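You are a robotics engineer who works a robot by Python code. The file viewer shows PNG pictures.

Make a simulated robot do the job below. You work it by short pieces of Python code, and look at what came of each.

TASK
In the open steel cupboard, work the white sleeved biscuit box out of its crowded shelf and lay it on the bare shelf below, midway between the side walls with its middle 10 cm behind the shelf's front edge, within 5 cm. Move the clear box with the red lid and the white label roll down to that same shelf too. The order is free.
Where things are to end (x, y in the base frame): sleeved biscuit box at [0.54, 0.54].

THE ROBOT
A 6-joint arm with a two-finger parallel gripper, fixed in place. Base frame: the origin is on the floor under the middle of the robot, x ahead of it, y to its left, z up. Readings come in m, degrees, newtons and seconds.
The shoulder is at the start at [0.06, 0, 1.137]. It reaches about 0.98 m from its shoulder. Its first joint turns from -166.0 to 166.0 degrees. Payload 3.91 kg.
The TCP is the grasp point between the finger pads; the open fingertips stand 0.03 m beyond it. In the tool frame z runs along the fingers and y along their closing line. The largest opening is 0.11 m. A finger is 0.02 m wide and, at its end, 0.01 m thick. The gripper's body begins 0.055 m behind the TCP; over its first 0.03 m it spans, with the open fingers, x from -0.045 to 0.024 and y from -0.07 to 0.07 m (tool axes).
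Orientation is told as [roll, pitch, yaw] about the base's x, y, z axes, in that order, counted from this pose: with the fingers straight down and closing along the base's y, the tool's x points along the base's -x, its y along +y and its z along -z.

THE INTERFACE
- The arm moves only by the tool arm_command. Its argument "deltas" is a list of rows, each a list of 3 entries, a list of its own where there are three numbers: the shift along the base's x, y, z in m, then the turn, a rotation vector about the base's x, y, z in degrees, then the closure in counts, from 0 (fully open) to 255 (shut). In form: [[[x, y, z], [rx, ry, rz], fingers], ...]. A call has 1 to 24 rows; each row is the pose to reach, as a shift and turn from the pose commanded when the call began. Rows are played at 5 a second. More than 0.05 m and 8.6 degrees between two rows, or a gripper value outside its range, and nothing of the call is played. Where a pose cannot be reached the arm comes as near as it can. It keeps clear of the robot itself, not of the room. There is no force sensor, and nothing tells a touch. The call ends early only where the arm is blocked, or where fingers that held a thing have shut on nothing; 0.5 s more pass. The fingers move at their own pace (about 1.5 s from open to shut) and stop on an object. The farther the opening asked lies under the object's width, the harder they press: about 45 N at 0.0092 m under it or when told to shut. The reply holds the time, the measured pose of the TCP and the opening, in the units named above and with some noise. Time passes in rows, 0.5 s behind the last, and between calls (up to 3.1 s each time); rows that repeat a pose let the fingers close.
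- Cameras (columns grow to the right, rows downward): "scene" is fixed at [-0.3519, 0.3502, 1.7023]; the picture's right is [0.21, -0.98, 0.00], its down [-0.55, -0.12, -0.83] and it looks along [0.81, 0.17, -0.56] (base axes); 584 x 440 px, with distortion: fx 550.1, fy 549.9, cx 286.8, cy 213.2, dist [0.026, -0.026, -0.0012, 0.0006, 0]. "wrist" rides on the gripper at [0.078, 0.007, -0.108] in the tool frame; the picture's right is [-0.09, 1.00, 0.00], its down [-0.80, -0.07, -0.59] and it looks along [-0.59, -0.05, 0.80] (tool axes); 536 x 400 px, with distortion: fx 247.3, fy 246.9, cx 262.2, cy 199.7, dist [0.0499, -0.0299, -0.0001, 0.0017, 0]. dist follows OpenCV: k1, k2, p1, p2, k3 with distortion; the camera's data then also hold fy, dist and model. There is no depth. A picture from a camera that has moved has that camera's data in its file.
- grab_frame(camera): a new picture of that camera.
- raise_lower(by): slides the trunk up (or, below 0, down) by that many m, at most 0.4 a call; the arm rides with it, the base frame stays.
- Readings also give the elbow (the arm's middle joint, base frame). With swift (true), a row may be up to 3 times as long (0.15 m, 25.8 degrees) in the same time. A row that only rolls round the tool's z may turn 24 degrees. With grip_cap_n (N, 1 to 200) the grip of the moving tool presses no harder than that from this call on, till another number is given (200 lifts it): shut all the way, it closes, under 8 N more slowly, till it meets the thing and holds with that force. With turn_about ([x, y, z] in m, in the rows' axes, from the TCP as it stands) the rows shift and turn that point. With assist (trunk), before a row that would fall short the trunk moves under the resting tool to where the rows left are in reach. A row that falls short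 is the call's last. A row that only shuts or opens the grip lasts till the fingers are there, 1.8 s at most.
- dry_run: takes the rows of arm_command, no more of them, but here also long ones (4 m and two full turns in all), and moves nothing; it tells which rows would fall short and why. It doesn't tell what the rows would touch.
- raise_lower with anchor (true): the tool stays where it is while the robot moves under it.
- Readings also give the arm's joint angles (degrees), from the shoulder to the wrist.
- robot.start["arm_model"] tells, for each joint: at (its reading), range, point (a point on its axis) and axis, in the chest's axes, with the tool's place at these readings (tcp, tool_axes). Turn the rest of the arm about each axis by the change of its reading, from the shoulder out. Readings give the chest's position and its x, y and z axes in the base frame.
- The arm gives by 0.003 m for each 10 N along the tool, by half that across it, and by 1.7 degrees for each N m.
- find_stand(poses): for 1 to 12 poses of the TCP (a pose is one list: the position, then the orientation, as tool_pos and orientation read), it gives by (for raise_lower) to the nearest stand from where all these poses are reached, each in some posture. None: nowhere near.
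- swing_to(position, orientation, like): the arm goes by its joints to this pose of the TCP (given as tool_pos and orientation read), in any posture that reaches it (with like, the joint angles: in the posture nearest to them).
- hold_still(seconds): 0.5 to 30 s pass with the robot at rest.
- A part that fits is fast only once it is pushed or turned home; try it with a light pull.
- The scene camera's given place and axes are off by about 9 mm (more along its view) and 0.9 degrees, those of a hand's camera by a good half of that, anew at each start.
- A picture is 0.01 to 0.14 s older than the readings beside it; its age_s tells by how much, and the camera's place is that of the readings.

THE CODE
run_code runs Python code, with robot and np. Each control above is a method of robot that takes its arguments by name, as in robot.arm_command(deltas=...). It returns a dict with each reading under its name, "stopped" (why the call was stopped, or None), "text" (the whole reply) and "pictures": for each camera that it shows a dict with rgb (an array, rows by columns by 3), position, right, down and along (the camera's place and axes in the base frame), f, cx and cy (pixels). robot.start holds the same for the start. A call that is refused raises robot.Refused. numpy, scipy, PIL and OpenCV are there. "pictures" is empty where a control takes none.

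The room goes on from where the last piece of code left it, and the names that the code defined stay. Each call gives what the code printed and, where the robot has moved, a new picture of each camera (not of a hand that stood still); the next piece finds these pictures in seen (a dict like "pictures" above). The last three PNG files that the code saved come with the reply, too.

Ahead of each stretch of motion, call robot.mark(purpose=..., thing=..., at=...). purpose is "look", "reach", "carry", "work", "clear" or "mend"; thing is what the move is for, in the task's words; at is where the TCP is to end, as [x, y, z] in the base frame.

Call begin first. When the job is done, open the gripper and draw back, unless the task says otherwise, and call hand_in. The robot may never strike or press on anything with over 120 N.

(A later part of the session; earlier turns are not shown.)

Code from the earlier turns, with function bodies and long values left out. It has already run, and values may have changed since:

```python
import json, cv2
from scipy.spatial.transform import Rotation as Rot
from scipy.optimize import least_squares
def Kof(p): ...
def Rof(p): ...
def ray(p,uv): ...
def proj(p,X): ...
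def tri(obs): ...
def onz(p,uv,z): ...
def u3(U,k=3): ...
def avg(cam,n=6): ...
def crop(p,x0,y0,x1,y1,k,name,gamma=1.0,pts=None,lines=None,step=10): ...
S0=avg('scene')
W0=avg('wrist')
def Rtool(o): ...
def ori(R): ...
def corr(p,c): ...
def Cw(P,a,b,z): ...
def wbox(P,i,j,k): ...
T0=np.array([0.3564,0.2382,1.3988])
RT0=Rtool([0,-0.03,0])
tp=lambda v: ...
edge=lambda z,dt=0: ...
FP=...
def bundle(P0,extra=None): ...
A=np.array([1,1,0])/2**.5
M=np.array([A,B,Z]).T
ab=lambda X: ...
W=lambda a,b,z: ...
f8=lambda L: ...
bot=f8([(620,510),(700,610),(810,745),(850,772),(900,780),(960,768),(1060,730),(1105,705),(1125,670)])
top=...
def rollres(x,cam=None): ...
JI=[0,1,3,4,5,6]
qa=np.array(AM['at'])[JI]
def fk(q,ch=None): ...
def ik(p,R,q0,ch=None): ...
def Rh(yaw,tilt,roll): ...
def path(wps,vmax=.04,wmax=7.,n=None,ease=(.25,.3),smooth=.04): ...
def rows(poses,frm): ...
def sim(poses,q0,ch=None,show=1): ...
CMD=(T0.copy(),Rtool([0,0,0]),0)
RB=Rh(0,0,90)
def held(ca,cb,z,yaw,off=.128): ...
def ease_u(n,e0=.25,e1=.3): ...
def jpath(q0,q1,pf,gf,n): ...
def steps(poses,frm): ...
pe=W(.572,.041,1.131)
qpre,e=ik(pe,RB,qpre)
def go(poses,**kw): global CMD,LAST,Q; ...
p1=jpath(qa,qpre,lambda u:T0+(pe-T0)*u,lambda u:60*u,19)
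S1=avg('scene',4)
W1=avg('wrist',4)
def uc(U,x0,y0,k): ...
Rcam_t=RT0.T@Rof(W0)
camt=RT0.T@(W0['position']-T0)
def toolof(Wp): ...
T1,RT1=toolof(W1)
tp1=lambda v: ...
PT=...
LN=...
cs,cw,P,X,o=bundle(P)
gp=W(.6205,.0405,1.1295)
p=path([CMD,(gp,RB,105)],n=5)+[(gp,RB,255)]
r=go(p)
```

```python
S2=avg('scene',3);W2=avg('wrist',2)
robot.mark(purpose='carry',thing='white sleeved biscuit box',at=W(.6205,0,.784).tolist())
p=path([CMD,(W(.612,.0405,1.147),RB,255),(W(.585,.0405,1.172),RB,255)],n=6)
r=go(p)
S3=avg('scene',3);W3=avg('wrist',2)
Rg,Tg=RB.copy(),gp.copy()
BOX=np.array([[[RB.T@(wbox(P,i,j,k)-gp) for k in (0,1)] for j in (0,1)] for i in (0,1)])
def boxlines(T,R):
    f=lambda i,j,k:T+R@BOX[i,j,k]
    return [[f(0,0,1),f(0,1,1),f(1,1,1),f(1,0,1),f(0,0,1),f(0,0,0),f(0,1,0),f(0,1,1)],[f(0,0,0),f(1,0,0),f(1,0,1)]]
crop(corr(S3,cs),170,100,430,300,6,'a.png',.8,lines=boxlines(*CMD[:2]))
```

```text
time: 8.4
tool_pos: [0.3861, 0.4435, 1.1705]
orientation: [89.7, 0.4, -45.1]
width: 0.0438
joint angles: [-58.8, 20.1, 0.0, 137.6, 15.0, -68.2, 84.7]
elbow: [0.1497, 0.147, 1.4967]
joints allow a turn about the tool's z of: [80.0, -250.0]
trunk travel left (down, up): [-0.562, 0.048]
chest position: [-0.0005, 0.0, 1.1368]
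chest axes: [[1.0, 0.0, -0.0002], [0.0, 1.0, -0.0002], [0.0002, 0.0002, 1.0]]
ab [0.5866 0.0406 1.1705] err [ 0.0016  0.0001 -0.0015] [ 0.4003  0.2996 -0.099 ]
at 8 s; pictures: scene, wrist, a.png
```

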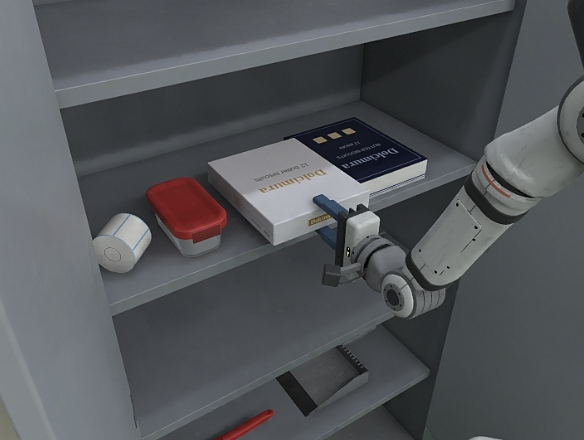

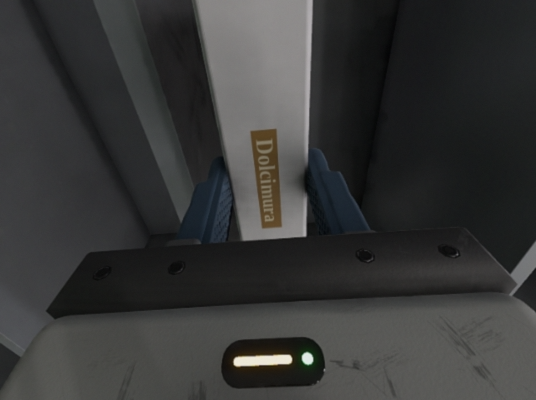

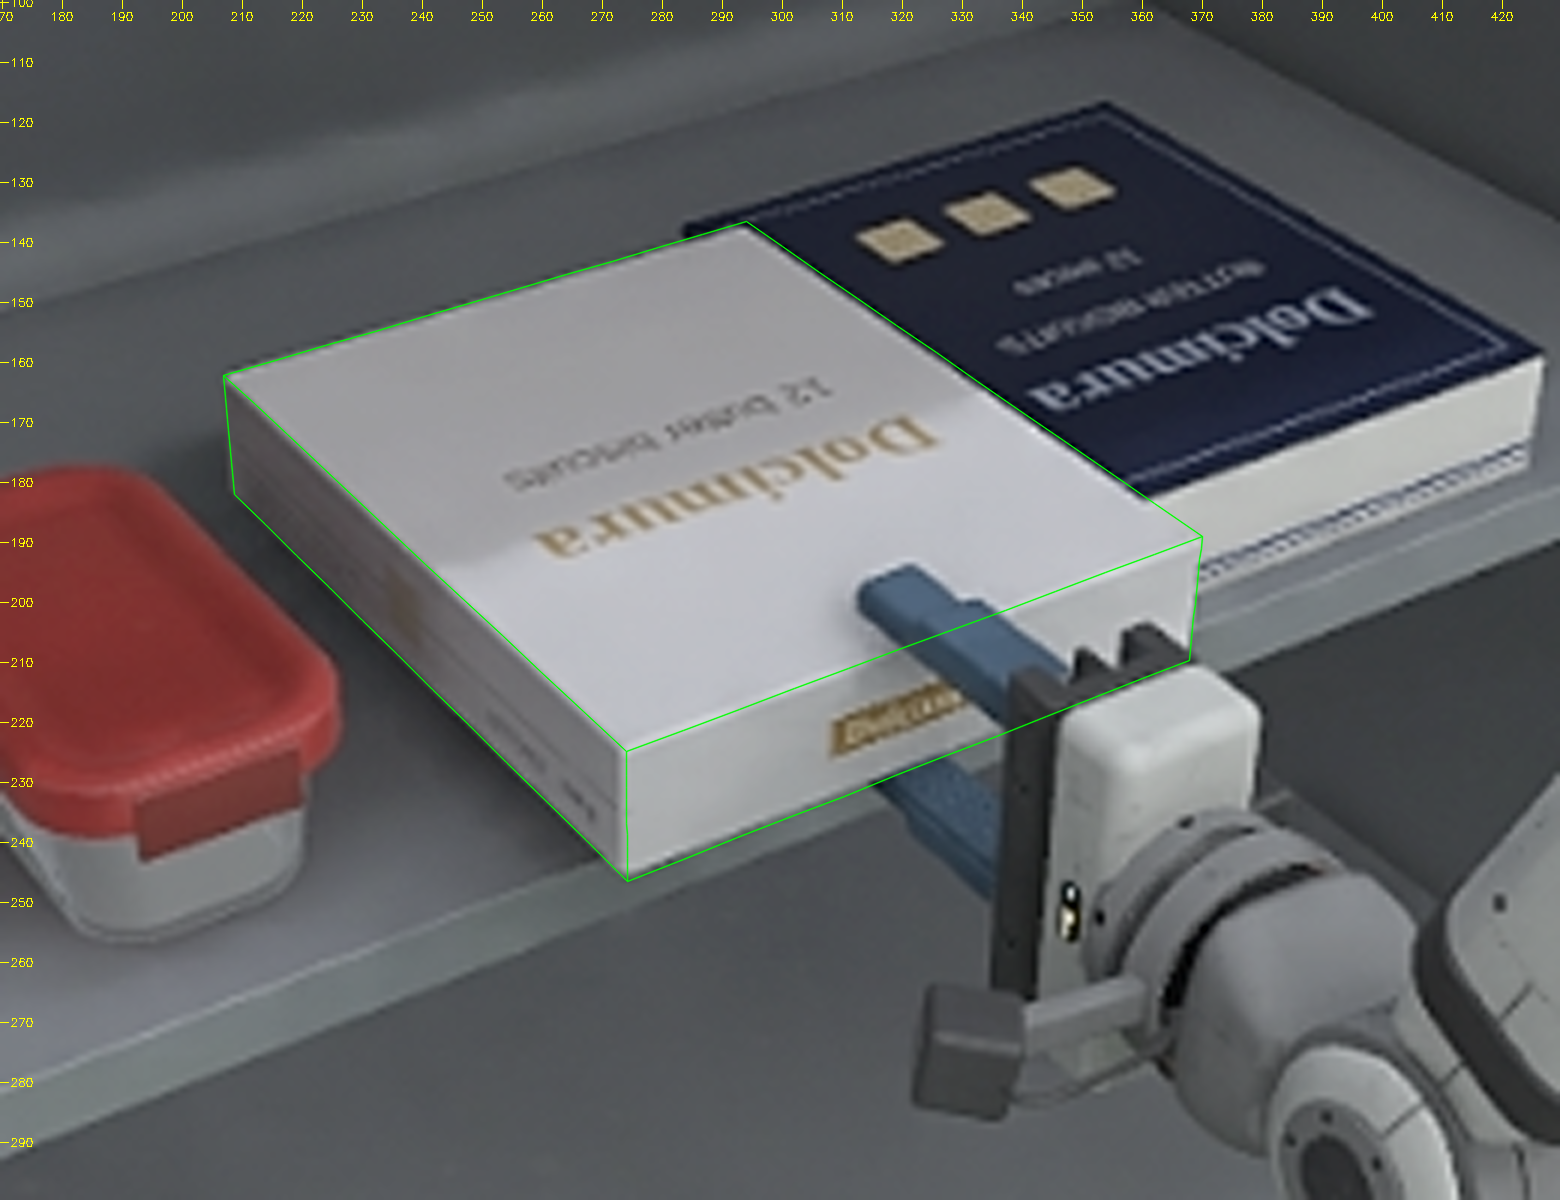

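```python
zS,zD,zU=1.1073,.7615,1.4531
OB={'shU':([.654,-.42,zU-.024],[1.06,.42,zU]),'shS':([.654,-.42,zS-.024],[1.06,.42,zS]),'shD':([.654,-.42,zD-.024],[1.06,.42,zD]),
'wallL':([.625,.40,0],[1.06,.45,1.9]),'wallR':([.625,-.45,0],[1.06,-.41,1.9]),'doorL':([.2,.40,0],[.625,.55,1.9]),'doorR':([.2,-.55,0],[.625,-.41,1.9]),
'blue':([.665,-.27,zS],[.93,-.08,zS+.047]),'clear':([.67,.165,zS],[.85,.27,zS+.068]),'roll':([.69,.29,zS],[.795,.39,zS+.078])}
def bxpts(lo,hi,n=(5,5,5)):
    g=np.stack(np.meshgrid(*[np.linspace(l,h,k) for l,h,k in zip(lo,hi,n)]),-1).reshape(-1,3);return g
def handpts(w):
    L=[bxpts([-.045,-.07,-.085],[.026,.07,-.055]),bxpts([-.035,-.06,-.11],[.035,.06,-.085]),bxpts([.06,-.012,-.15],[.115,.025,-.098])]
    for s_ in(-1,1):L+=[bxpts([-.01,s_*w/2,0],[.01,s_*(w/2+.01),.03],(3,2,5)),bxpts([-.01,s_*w/2,-.055],[.01,s_*(w/2+.016),.002],(3,2,8))]
    return np.vstack(L)
def dbox(Pp,lo,hi):
    d=np.maximum(lo-Pp,Pp-hi);return np.linalg.norm(np.maximum(d,0),axis=1)+np.minimum(d.max(1),0)
def clear(poses,qs,heldpts=None,w=None,skip=(),thr=.06,ch=None):
    best={}
    for i,((p,R,g),q) in enumerate(zip(poses,qs)):
        pts=fk(q,ch)[2];ww=w if w else .11*(1-g/255)
        parts={'hand':(p+handpts(ww)@R.T,0),'wrist':(np.linspace(pts[4],p-.15*R[:,2],4),.05),'wj':(pts[4][None],.075),'fore':(np.linspace(pts[3],pts[4],8),.06),'elbow':(np.linspace(pts[2],pts[3],3),.08)}
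        if heldpts is not None:parts['held']=(p+heldpts@R.T,0)
        for pn,(Pp,rad) in parts.items():
            for on,(lo,hi) in OB.items():
                if on in skip:continue
                d=dbox(Pp@M,np.array(lo),np.array(hi)).min()-rad
                if d<thr:best.setdefault((pn,on),[]).append((i,int(round(d*1000))))
    for k,v in best.items():print(k,v)
bp=bxpts(BOX.reshape(-1,3).min(0),BOX.reshape(-1,3).max(0),(12,3,14))
wp=[CMD,held(.655,.042,1.215,-4),held(.56,.06,1.22,-20),held(.475,.09,1.18,-30),held(.455,.10,1.05,-32),held(.50,.09,.90,-28),held(.62,.04,.845,-14),held(.7485,-.003,.808,0)]
p2=path(wp,n=24,ease=(.15,.25));print(steps(p2,CMD))
q2=sim(p2,Q,show=2);clear(p2,q2,bp,.044)
print(robot.dry_run(deltas=rows(p2,CMD))['text'])
```

```text
(np.float64(0.04451655453692547), np.float64(7.52794825922098))
0 [0.577 0.041 1.181] [-59.  18. 139.  16. -68.  84.] dq 2.0 elb [ 0.2  -0.    1.51] wr [0.37 0.04 1.18] 
2 [0.528 0.051 1.215] [-66.   9. 144.  27. -65.  78.] dq 8.0 elb [ 0.13 -0.01  1.53] wr [0.32 0.06 1.21] 
4 [0.452 0.096 1.22 ] [-88.   7. 145.  64. -77.  65.] dq 19.0 elb [0.11 0.02 1.53] wr [0.26 0.16 1.22] 
6 [0.381 0.142 1.198] [-106.   14.  141.   89.  -89.   65.] dq 11.0 elb [0.11 0.07 1.52] wr [0.2  0.24 1.2 ] 
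8 [0.352 0.163 1.127] [-112.   27.  139.   98.  -92.   76.] dq 8.0 elb [0.13 0.15 1.48] wr [0.18 0.27 1.13] 
10 [0.347 0.168 1.039] [-113.   42.  136.  100.  -90.   89.] dq 8.0 elb [0.15 0.23 1.41] wr [0.17 0.28 1.04] 
12 [0.364 0.161 0.952] [-110.   57.  131.   95.  -89.   98.] dq 7.0 elb [0.19 0.28 1.32] wr [0.19 0.26 0.95] 
14 [0.403 0.14  0.885] [-102.   68.  127.   83.  -92.  105.] dq 7.0 elb [0.25 0.28 1.25] wr [0.22 0.23 0.88] 
16 [0.47  0.089 0.854] [ -85.   73.  127.   59. -101.  107.] dq 13.0 elb [0.35 0.21 1.21] wr [0.27 0.15 0.85] 
18 [0.539 0.044 0.83 ] [ -67.   77.  122.   32. -106.  100.] dq 13.0 elb [0.41 0.11 1.19] wr [0.34 0.08 0.83] 
20 [0.59  0.014 0.815] [ -56.   78.  116.   15. -103.   93.] dq 7.0 elb [0.43 0.04 1.18] wr [0.39 0.03 0.82] 
22 [ 0.617 -0.001  0.809] [ -52.   78.  112.    7. -100.   91.] dq 3.0 elb [0.44 0.   1.18] wr [0.41 0.   0.81] 
23 [ 0.62  -0.003  0.808] [-51.  79. 111.   6. -99.  91.] dq 1.0 elb [ 0.44 -0.    1.18] wr [ 0.42 -0.    0.81] 
('held', 'shS') [(0, 51), (7, 50), (8, 38), (9, 43), (10, 50)]
('held', 'blue') [(0, 22), (1, 29), (2, 42), (3, 43), (4, 44)]
('held', 'clear') [(0, 25), (1, 25), (2, 30), (3, 34), (4, 41), (5, 47), (6, 56)]
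('wj', 'doorL') [(8, 57), (9, 53), (10, 52), (11, 55)]
('hand', 'doorL') [(9, 56), (10, 55), (11, 58)]
('elbow', 'doorL') [(10, 53), (11, 33), (12, 22), (13, 21), (14, 35)]
('fore', 'doorL') [(11, 53), (12, 42), (13, 41), (14, 55)]
('held', 'shD') [(17, 58), (18, 46), (19, 38), (20, 31), (21, 27), (22, 25), (23, 24)]
('hand', 'shD') [(20, 40), (21, 25), (22, 17), (23, 15)]
would fall short: row 9, 10, 11, 12 (row 9: the arm would meet the robot's body; short by 0.044 m and 1.0 degrees; another posture of the arm reaches the last pose; with assist the robot looks for a place from which the rows are in reach)
at 8 s; pictures: scene, wrist
```

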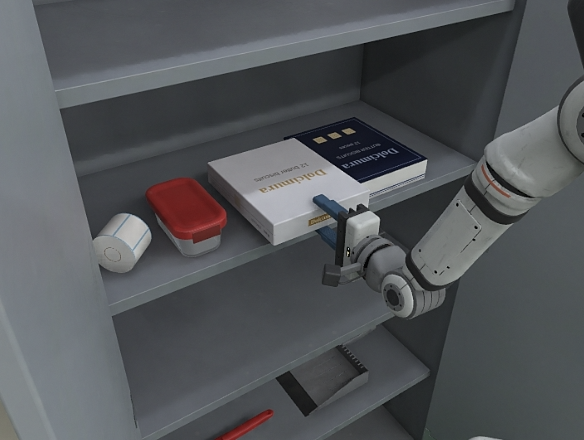

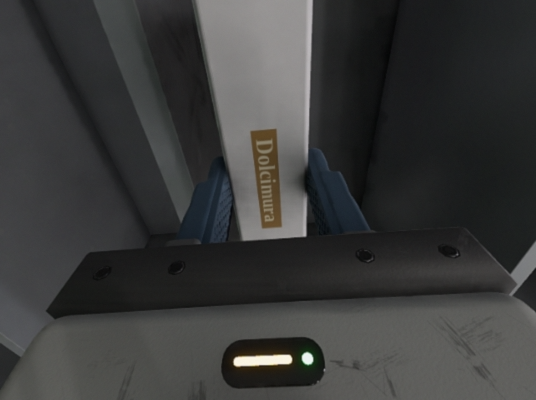

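```python
wp=[CMD,held(.655,.04,1.215,-5),held(.565,.03,1.22,-24),held(.48,.008,1.18,-39),held(.46,.003,1.05,-42),held(.505,.003,.91,-36),held(.62,0,.845,-18),held(.7485,-.003,.808,0)]
p2=path(wp,n=24,ease=(.15,.25),wmax=6.5);print(steps(p2,CMD))
q2=sim(p2,Q,show=2);clear(p2,q2,bp,.044)
print(robot.dry_run(deltas=rows(p2,CMD))['text'])
```

```text
(np.float64(0.04243183963128814), np.float64(6.896555440137324))
0 [0.577 0.042 1.18 ] [-59.  18. 139.  16. -68.  84.] dq 2.0 elb [ 0.2  -0.    1.51] wr [0.37 0.04 1.18] 
2 [0.531 0.05  1.214] [-66.   9. 143.  28. -66.  78.] dq 8.0 elb [ 0.14 -0.01  1.53] wr [0.33 0.07 1.21] 
4 [0.473 0.074 1.219] [-82.   7. 145.  58. -74.  67.] dq 15.0 elb [0.11 0.01 1.53] wr [0.28 0.14 1.22] 
6 [0.416 0.086 1.211] [-95.  10. 143.  82. -86.  64.] dq 11.0 elb [0.11 0.04 1.52] wr [0.24 0.19 1.21] 
8 [0.374 0.089 1.155] [-101.   20.  143.   96.  -92.   74.] dq 6.0 elb [0.14 0.1  1.5 ] wr [0.22 0.22 1.16] 
10 [0.365 0.089 1.071] [-102.   36.  142.   99.  -90.   88.] dq 8.0 elb [0.18 0.18 1.44] wr [0.21 0.23 1.07] 
12 [0.373 0.086 0.987] [-101.   51.  138.   97.  -89.   99.] dq 8.0 elb [0.23 0.24 1.36] wr [0.22 0.22 0.99] 
14 [0.402 0.078 0.909] [-96.  65. 132.  87. -91. 106.] dq 6.0 elb [0.28 0.25 1.27] wr [0.24 0.2  0.91] 
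16 [0.465 0.053 0.861] [ -82.   73.  128.   63. -100.  109.] dq 14.0 elb [0.36 0.2  1.22] wr [0.28 0.14 0.86] 
18 [0.536 0.026 0.83 ] [ -66.   77.  122.   34. -106.  101.] dq 14.0 elb [0.41 0.1  1.19] wr [0.34 0.07 0.83] 
20 [0.589 0.008 0.814] [ -56.   78.  116.   15. -103.   94.] dq 8.0 elb [0.43 0.03 1.18] wr [0.38 0.02 0.81] 
22 [ 0.616 -0.002  0.809] [ -52.   79.  112.    7. -100.   91.] dq 3.0 elb [0.44 0.   1.18] wr [0.41 0.   0.81] 
23 [ 0.62  -0.003  0.808] [-51.  79. 111.   6. -99.  91.] dq 1.0 elb [ 0.44 -0.    1.18] wr [ 0.42 -0.    0.81] 
('held', 'shS') [(0, 51), (8, 37), (9, 34), (10, 37), (11, 50)]
('held', 'blue') [(0, 22), (1, 28), (2, 40), (3, 41), (4, 43), (5, 47)]
('held', 'clear') [(0, 24), (1, 24), (2, 31), (3, 39), (4, 51)]
('held', 'shD') [(18, 46), (19, 37), (20, 30), (21, 27), (22, 25), (23, 24)]
('hand', 'shD') [(20, 40), (21, 25), (22, 17), (23, 15)]
every row is in reach
at 8 s; pictures: scene, wrist
```

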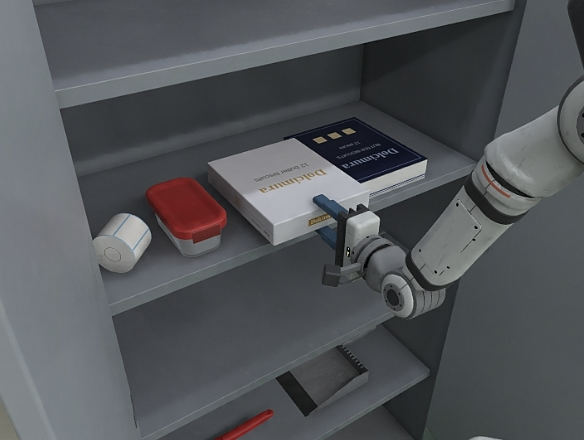

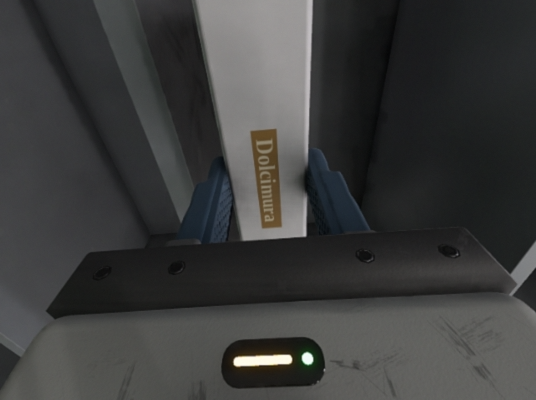

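```python
robot.mark(purpose='carry',thing='white sleeved biscuit box',at=W(.6205,-.003,.784).tolist())
r=go(p2)
S4=avg('scene',3);W4=avg('wrist',4)
edges=[[W(.654,-.42,z),W(.654,.42,z)] for z in (zD,zD-.024,zS,zS-.024)]
crop(corr(S4,cs),190,200,470,420,6,'a.png',.8,lines=boxlines(*CMD[:2]))
crop(W4,0,0,536,400,3,'b.png',.7,step=20)
```

```text
time: 14.1
tool_pos: [0.4418, 0.4362, 0.8072]
orientation: [89.9, 0.2, -44.8]
width: 0.0438
joint angles: [-50.9, 78.5, 0.0, 111.0, 5.9, -99.4, 91.2]
elbow: [0.3123, 0.3085, 1.1791]
joints allow a turn about the tool's z of: [80.0, -260.0]
trunk travel left (down, up): [-0.562, 0.048]
chest position: [-0.0004, 0.0001, 1.1368]
chest axes: [[1.0, 0.0, -0.0003], [0.0, 1.0, -0.0002], [0.0003, 0.0002, 1.0]]
ab [ 0.6208 -0.004   0.8072] err [ 0.0003 -0.001  -0.0008] [0.1998 0.1003 0.2002]
at 14 s; pictures: scene, wrist, a.png, b.png
```

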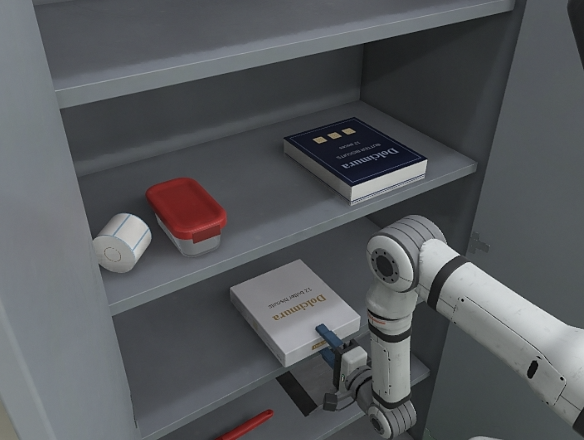

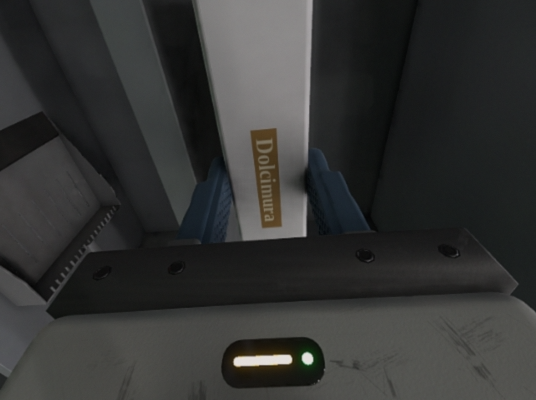

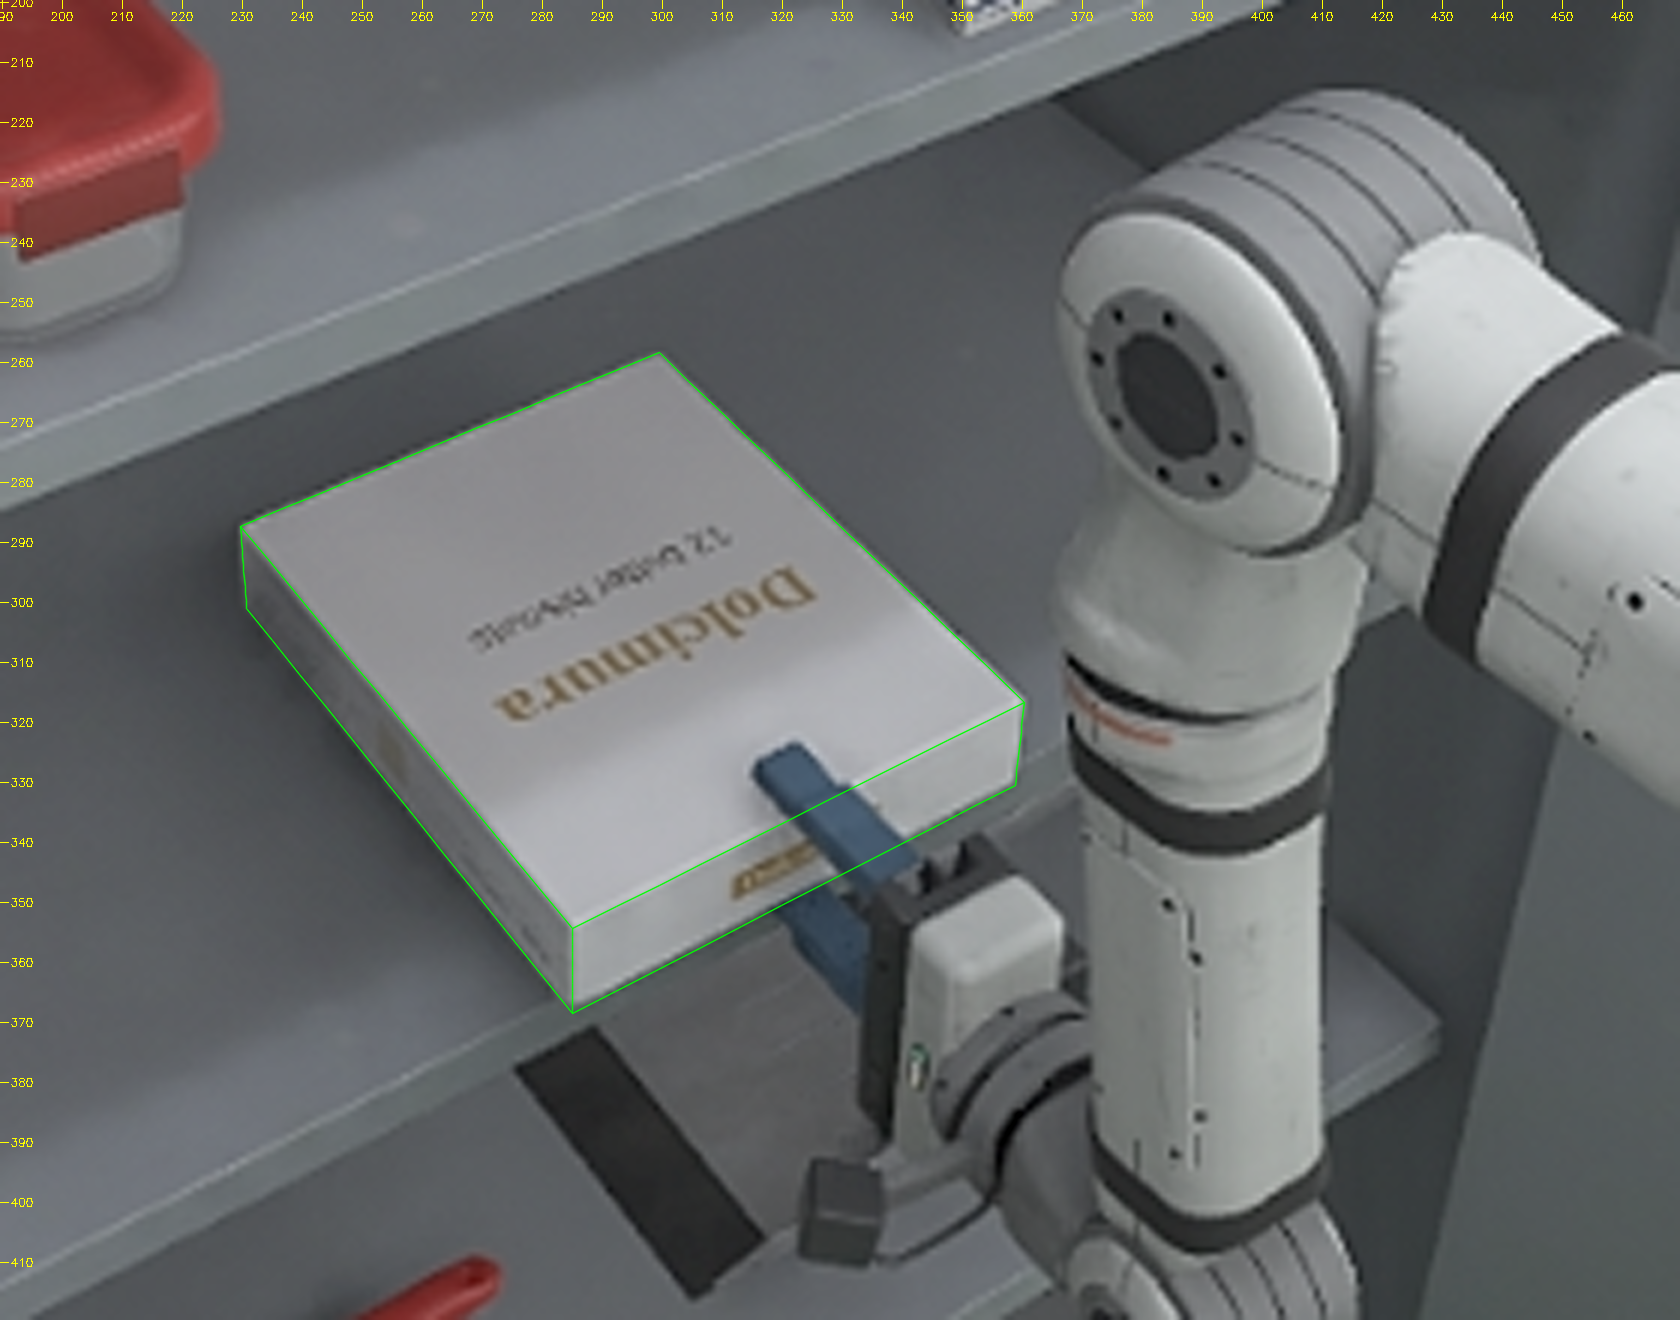

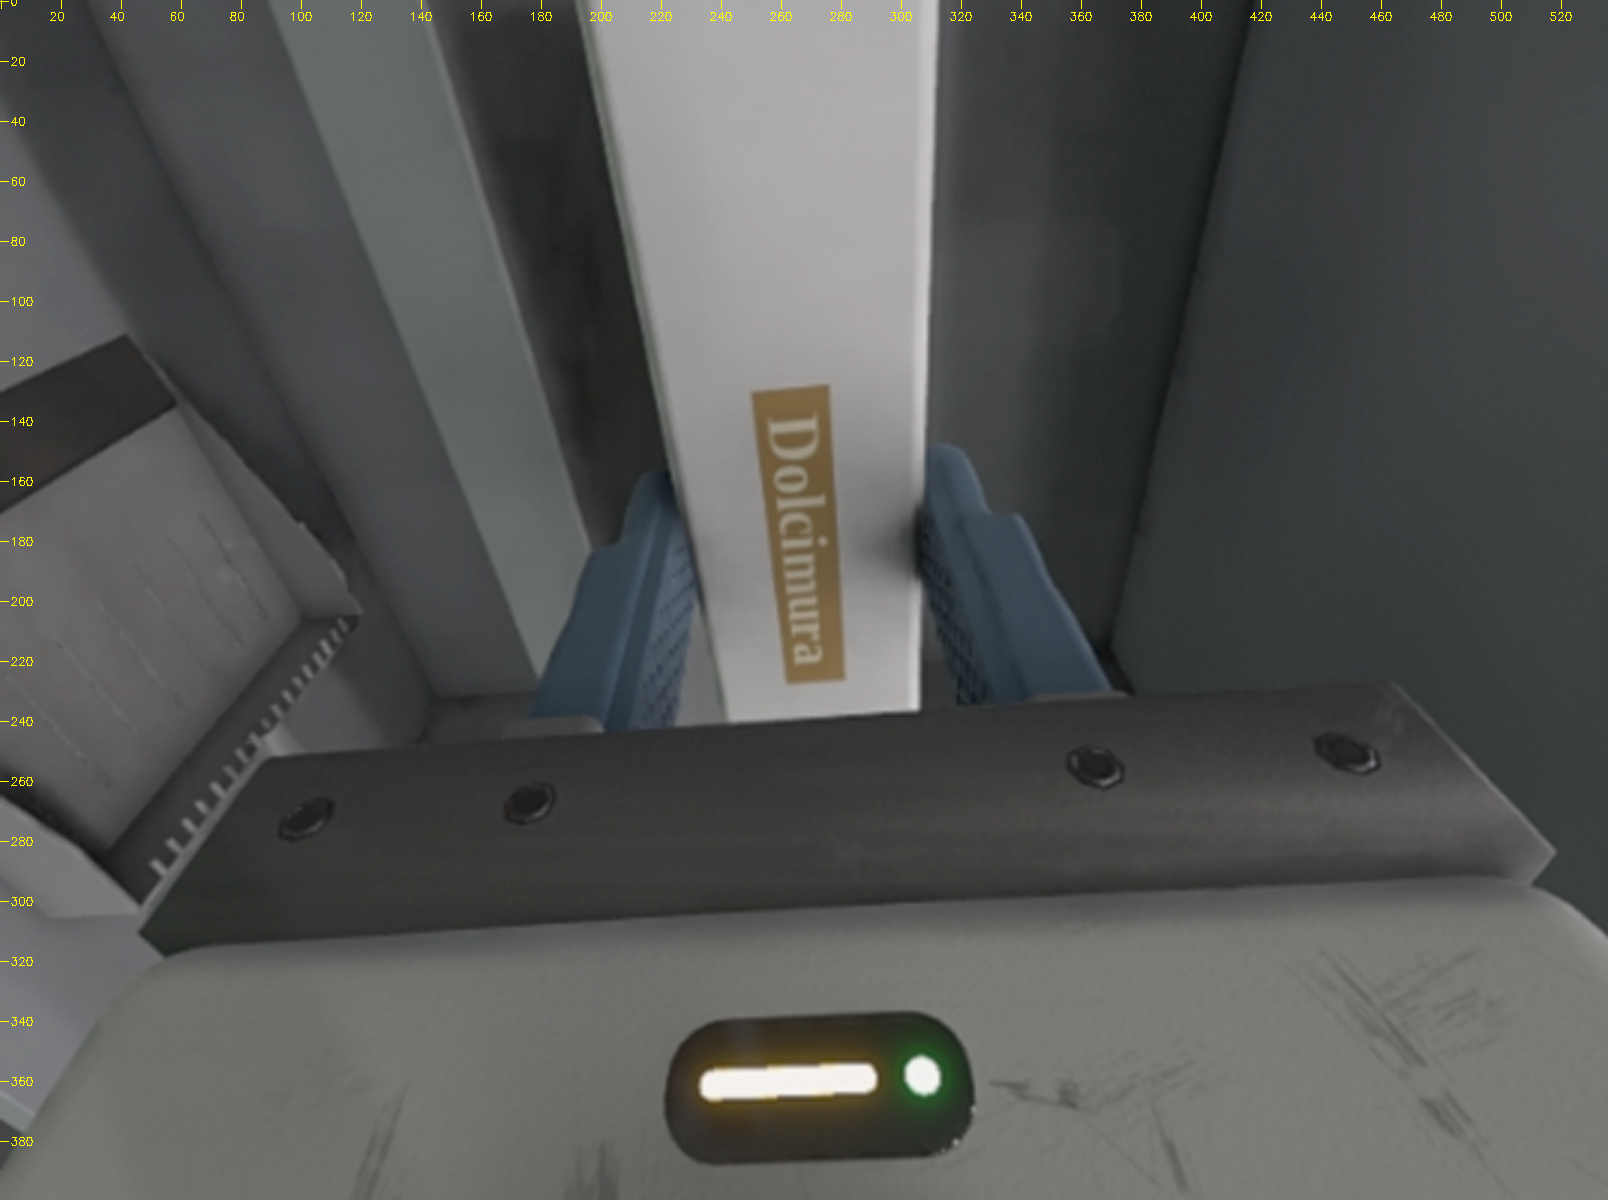

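```python
def ona(p,uv,a):
    o_,d=ray(p,uv);return ab(o_+d*(a-o_@A)/(d@A))
for q in [(432,2),(590,548),(270,2),(540,690)]:print(ona(corr(W4,cw),u3(q),.654))
LN+=[(W4,'w',[u3((432,2)),u3((590,548))],edge('zD')),(W4,'w',[u3((270,2)),u3((540,690))],edge('zD',1))]
FP[4].append((W4,'w',u3((0,0)))); FP[4].pop()
cs,cw,P,X,o=bundle(P);print(np.degrees(P['th']))
```

```text
[0.654  0.0822 0.7598]
[ 0.654  -0.0124  0.7588]
[0.654  0.0846 0.7362]
[ 0.654  -0.0538  0.7352]
cost 23.284427725107 181 max 1.7978427912085349 67
cs [-0.0003  0.0054 -0.0111 -0.009  -0.0028 -0.0053] cw [-0.0035  0.0024  0.0015 -0.0022  0.0048  0.0037]
{'th': (0.788, 0.0025), 'a0': (0.6539, 0.0006), 'bR': (-0.4235, 0.0025), 'aB': (1.0629, 0.0041), 'zU': (1.4534, 0.0007), 'zS': (1.1071, 0.0004), 'zD': (0.7593, 0.0006), 'zL': (0.4154, 0.0029), 't': (0.0239, 0.0003), 'wa': (0.6288, 0.0007), 'wb': (0.1376, 0.0017), 'wy': (0.0034, 0.0039), 'wL': (0.2387, 0.0014), 'wW': (0.1968, 0.0011), 'wH': (0.0436, 0.0004), 'aF': (0.6297, 0.0013), 'fz': (0.0274, 0.0009), 'fx': (0.0095, 0.0004)}
45.14925661807756
at 14 s; pictures: none, as the robot has not moved
```

```python
zS,zD=P['zS'],P['zD'];OB['shD']=([.654,-.42,zD-.024],[1.06,.42,zD])
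dp=W(.620,-.003,.7817)
r=go(path([CMD,(dp,RB,255)],n=4))
if r['stopped'] is None and abs(r['tool_pos'][2]-.7817)<.003:
    robot.mark(purpose='clear',thing='white sleeved biscuit box',at=W(.56,0,.79).tolist())
    r=go([(dp,RB,90)])
S5=avg('scene',6);Sc=corr(S5,cs)
print('bottom');print(np.array([ab(onz(Sc,q,zS)) for q in bot]))
for h in (.05,.06,.07):
    q=np.array([ab(onz(Sc,q,zS+h)) for q in top]); print(h,cv2.minAreaRect((q[:,:2]*1000).astype(np.float32)))
o2=least_squares(rollres,[.75,.35,-1.2,.04,.06]);print('roll',o2.x,np.degrees(o2.x[2]))
for q in [(59.5,108.3),(111.3,315.6),(142,438)]:print(ona(Sc,q,P['aF']))
crop(S5,130,165,245,270,12,'a.png',.7)
```

```text
time: 15.3
tool_pos: [0.4413, 0.4363, 0.7819]
orientation: [90.0, 0.1, -44.8]
width: 0.0438
joint angles: [-51.0, 82.3, 0.0, 107.7, 6.0, -99.9, 91.2]
elbow: [0.3128, 0.3112, 1.1527]
joints allow a turn about the tool's z of: [80.0, -260.0]
trunk travel left (down, up): [-0.562, 0.048]
chest position: [-0.0004, 0.0, 1.1368]
chest axes: [[1.0, 0.0, -0.0003], [0.0, 1.0, -0.0002], [0.0003, 0.0002, 1.0]]
ab [ 0.6206 -0.0035  0.7819] err [ 0.0006 -0.0005  0.0002] [0.1    0.0002 0.2   ]
time: 16.3
tool_pos: [0.4409, 0.4364, 0.7815]
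orientation: [90.0, 0.1, -44.8]
width: 0.0707
joint angles: [-51.0, 82.2, 0.0, 107.7, 6.0, -99.8, 91.2]
elbow: [0.3128, 0.3112, 1.1527]
joints allow a turn about the tool's z of: [80.0, -260.0]
trunk travel left (down, up): [-0.562, 0.048]
chest position: [-0.0006, -0.0001, 1.1368]
chest axes: [[1.0, 0.0, -0.0001], [0.0, 1.0, -0.0001], [0.0001, 0.0001, 1.0]]
ab [ 0.6203 -0.0032  0.7815] err [ 0.0003 -0.0002 -0.0002] [0.1    0.0002 0.2   ]
bottom
[[0.8146 0.2581 1.1071]
 [0.7687 0.2574 1.1071]
 [0.7108 0.2562 1.1071]
 [0.6977 0.2527 1.1071]
 [0.6895 0.2449 1.1071]
 [0.6863 0.2323 1.1071]
 [0.6866 0.2085 1.1071]
 [0.6892 0.1963 1.1071]
 [0.698  0.187  1.1071]]
0.05 ((780.0997314453125, 212.4852294921875), (174.38833618164062, 99.58863830566406), 1.053099513053894)
0.06 ((765.6331176757812, 217.80181884765625), (171.20050048828125, 97.76811981201172), 1.053095817565918)
0.07 ((751.1663818359375, 223.11837768554688), (168.01266479492188, 95.9476089477539), 1.0531055927276611)
roll [ 0.7417  0.3438 -0.7845  0.0386  0.0618] -44.94617092103738
[0.6297 0.404  1.4395]
[0.6297 0.4043 1.105 ]
[0.6297 0.4037 0.7931]
at 16 s; pictures: scene, wrist, a.png
```

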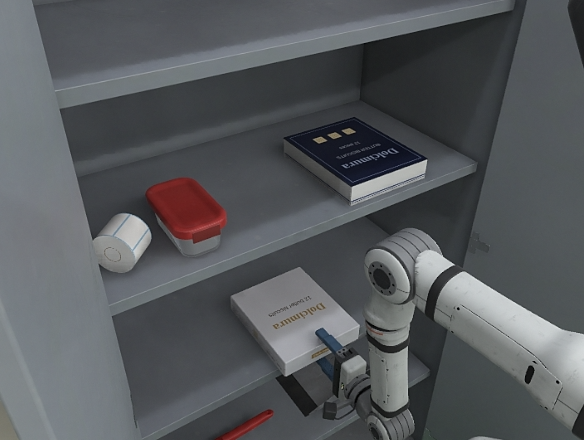

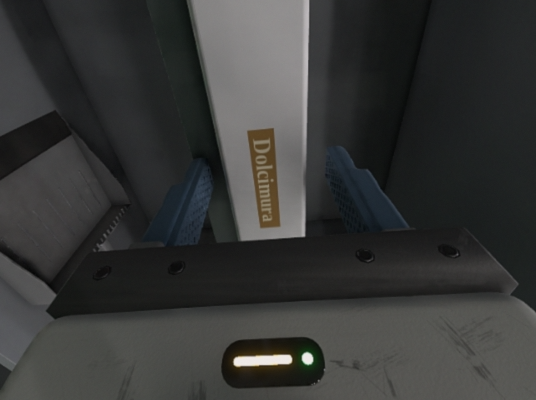

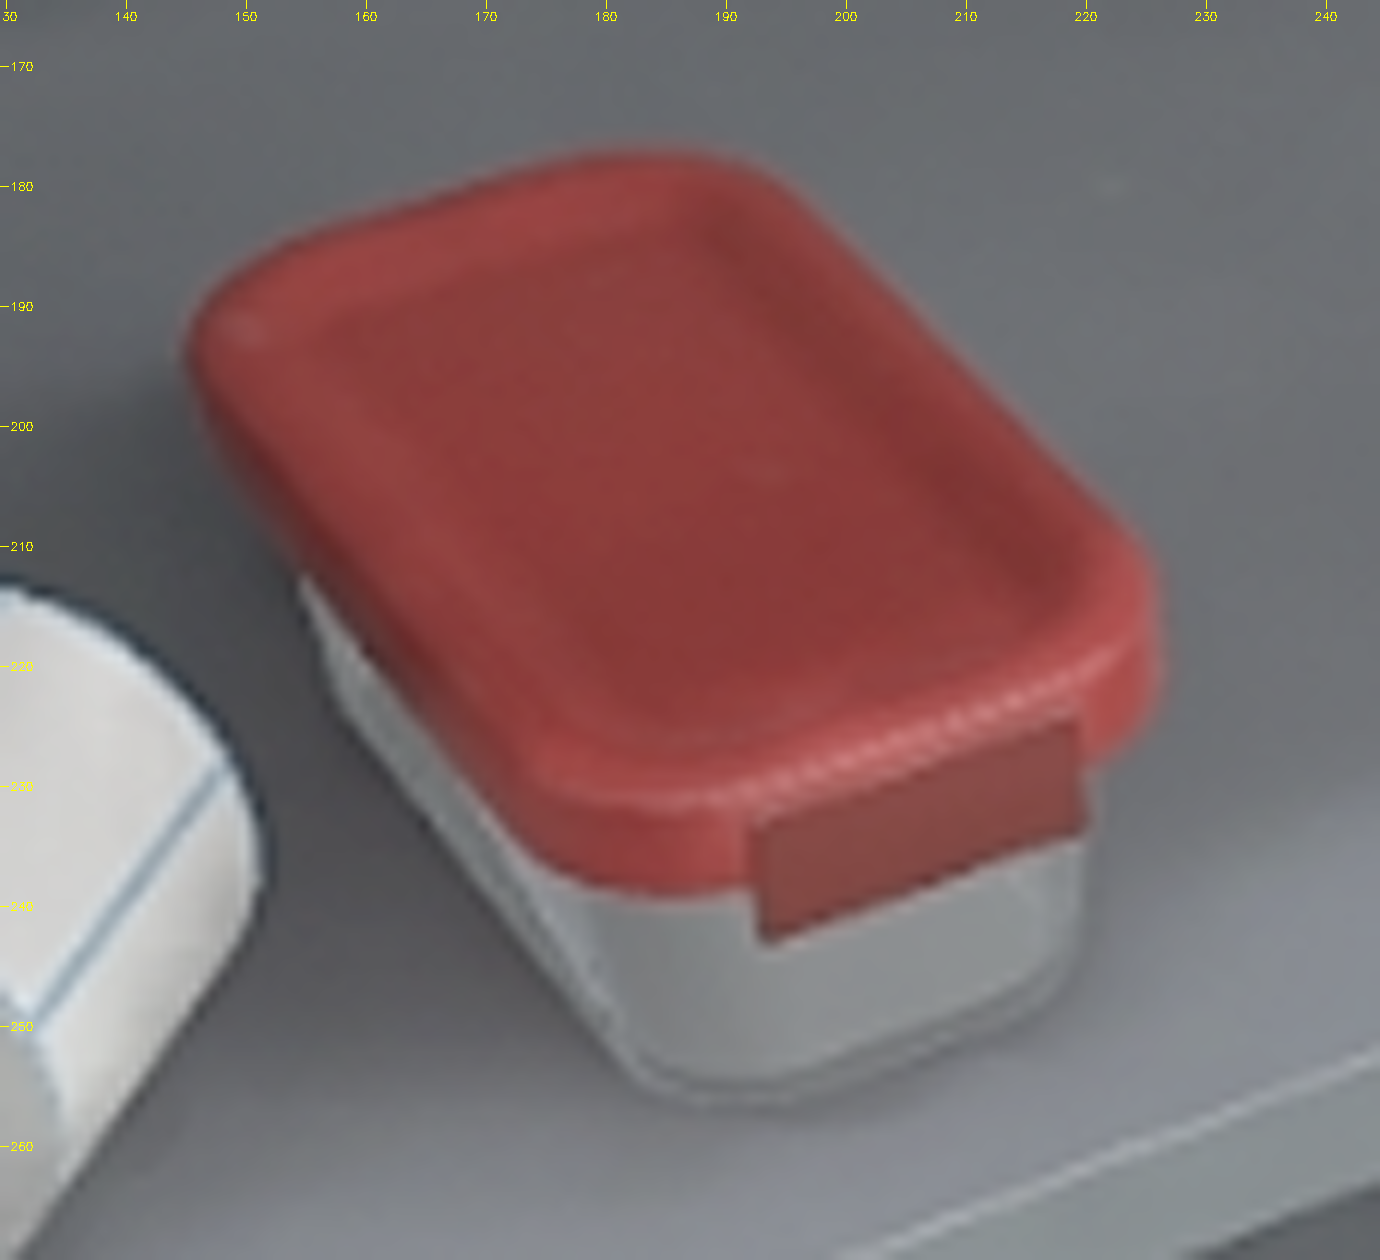

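```python
OB['white']=([.628,-.102,zD],[.868,.096,zD+.044])
RC=Rh(0.7,0,0)
wp=[CMD,(W(.578,0,.785),Rh(0,0,88),85),(W(.565,.06,.88),Rh(0,0,65),50),(W(.575,.19,1.09),Rh(0,0,12),0),(W(.605,.2195,zS+.031),RC,0)]
p3=path(wp,wmax=7.5,vmax=.042);print(len(p3),steps(p3,CMD))
q3=sim(p3,Q,show=2);clear(p3,q3)
print(robot.dry_run(deltas=rows(p3,CMD))['text'])
```

```text
18 (np.float64(0.03706394429673684), np.float64(7.25118477285921))
0 [ 0.612 -0.003  0.782] [ -51.   82.  109.    6. -101.   91.] dq 1.0 elb [0.44 0.   1.15] wr [ 0.41 -0.    0.78] 
2 [0.577 0.001 0.786] [ -52.   83.  114.    8. -106.   90.] dq 3.0 elb [0.44 0.01 1.15] wr [0.37 0.   0.79] 
4 [0.567 0.033 0.836] [ -58.   75.  121.   14. -106.   79.] dq 6.0 elb [0.43 0.05 1.2 ] wr [0.36 0.03 0.84] 
6 [0.565 0.071 0.897] [ -65.   66.  127.   20. -102.   65.] dq 7.0 elb [0.4  0.09 1.27] wr [0.36 0.07 0.9 ] 
8 [0.566 0.107 0.955] [-70.  56. 130.  25. -96.  49.] dq 8.0 elb [0.36 0.11 1.33] wr [0.36 0.11 0.96] 
10 [0.569 0.142 1.012] [-75.  47. 131.  30. -88.  31.] dq 9.0 elb [0.32 0.12 1.38] wr [0.36 0.14 1.01] 
12 [0.573 0.177 1.069] [-79.  39. 129.  34. -80.  11.] dq 10.0 elb [0.28 0.11 1.42] wr [0.37 0.18 1.07] 
14 [0.585 0.204 1.113] [-81.  34. 126.  37. -74.  -6.] dq 7.0 elb [0.25 0.11 1.45] wr [0.38 0.2  1.11] 
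16 [0.603 0.218 1.135] [-81.  33. 122.  38. -70. -14.] dq 3.0 elb [0.24 0.1  1.45] wr [0.4  0.22 1.13] 
17 [0.605 0.219 1.138] [-81.  32. 122.  38. -69. -16.] dq 1.0 elb [0.24 0.1  1.45] wr [0.4  0.22 1.14] 
('hand', 'shD') [(0, 12), (1, 29), (2, 47), (3, 53)]
('hand', 'white') [(0, 13), (1, 13), (2, 23), (3, 27), (4, 31), (5, 35), (6, 53)]
('hand', 'shS') [(11, 54), (12, 51), (13, 48), (14, 38), (15, 28), (16, 27), (17, 28)]
('hand', 'clear') [(14, 55), (15, 44), (16, 37), (17, 34)]
('hand', 'roll') [(16, 58), (17, 56)]
every row is in reach
at 16 s; pictures: scene, wrist
```

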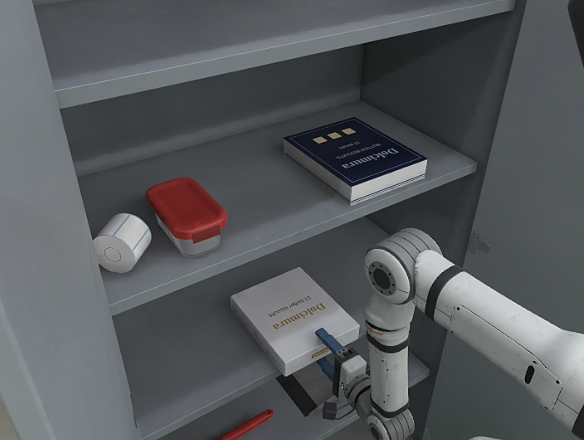

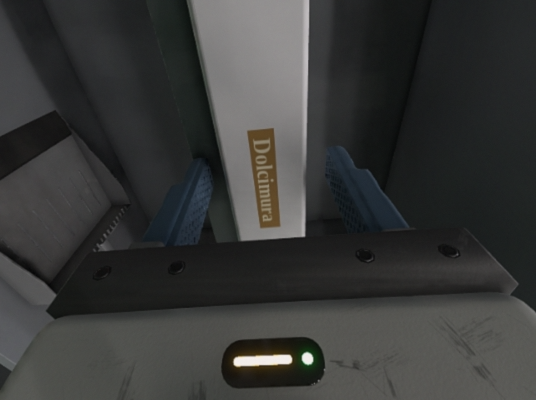

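```python
robot.mark(purpose='reach',thing='clear box with the red lid',at=W(.708,.221,zS+.031).tolist())
r=go(p3)
S6=avg('scene',3);W6=avg('wrist',5)
crop(W6,100,60,500,280,4,'a.png',.7)
crop(S6,80,160,300,350,7,'b.png',.8)
```

```text
time: 20.9
tool_pos: [0.2722, 0.5827, 1.1389]
orientation: [78.7, -89.8, -33.1]
width: 0.1099
joint angles: [-80.9, 32.4, 0.0, 121.7, 38.3, -69.0, -15.4]
elbow: [0.0972, 0.2409, 1.4548]
joints allow a turn about the tool's z of: [180.0, -150.0]
trunk travel left (down, up): [-0.562, 0.048]
chest position: [-0.0007, 0.0, 1.1368]
chest axes: [[1.0, 0.0, 0.0], [0.0, 1.0, -0.0001], [0.0, 0.0001, 1.0]]
ab [0.6045 0.2196 1.1389] err [-0.0005  0.0001  0.0008] [ 0.1957  0.0414 -0.1   ]
at 21 s; pictures: scene, wrist, a.png, b.png
```

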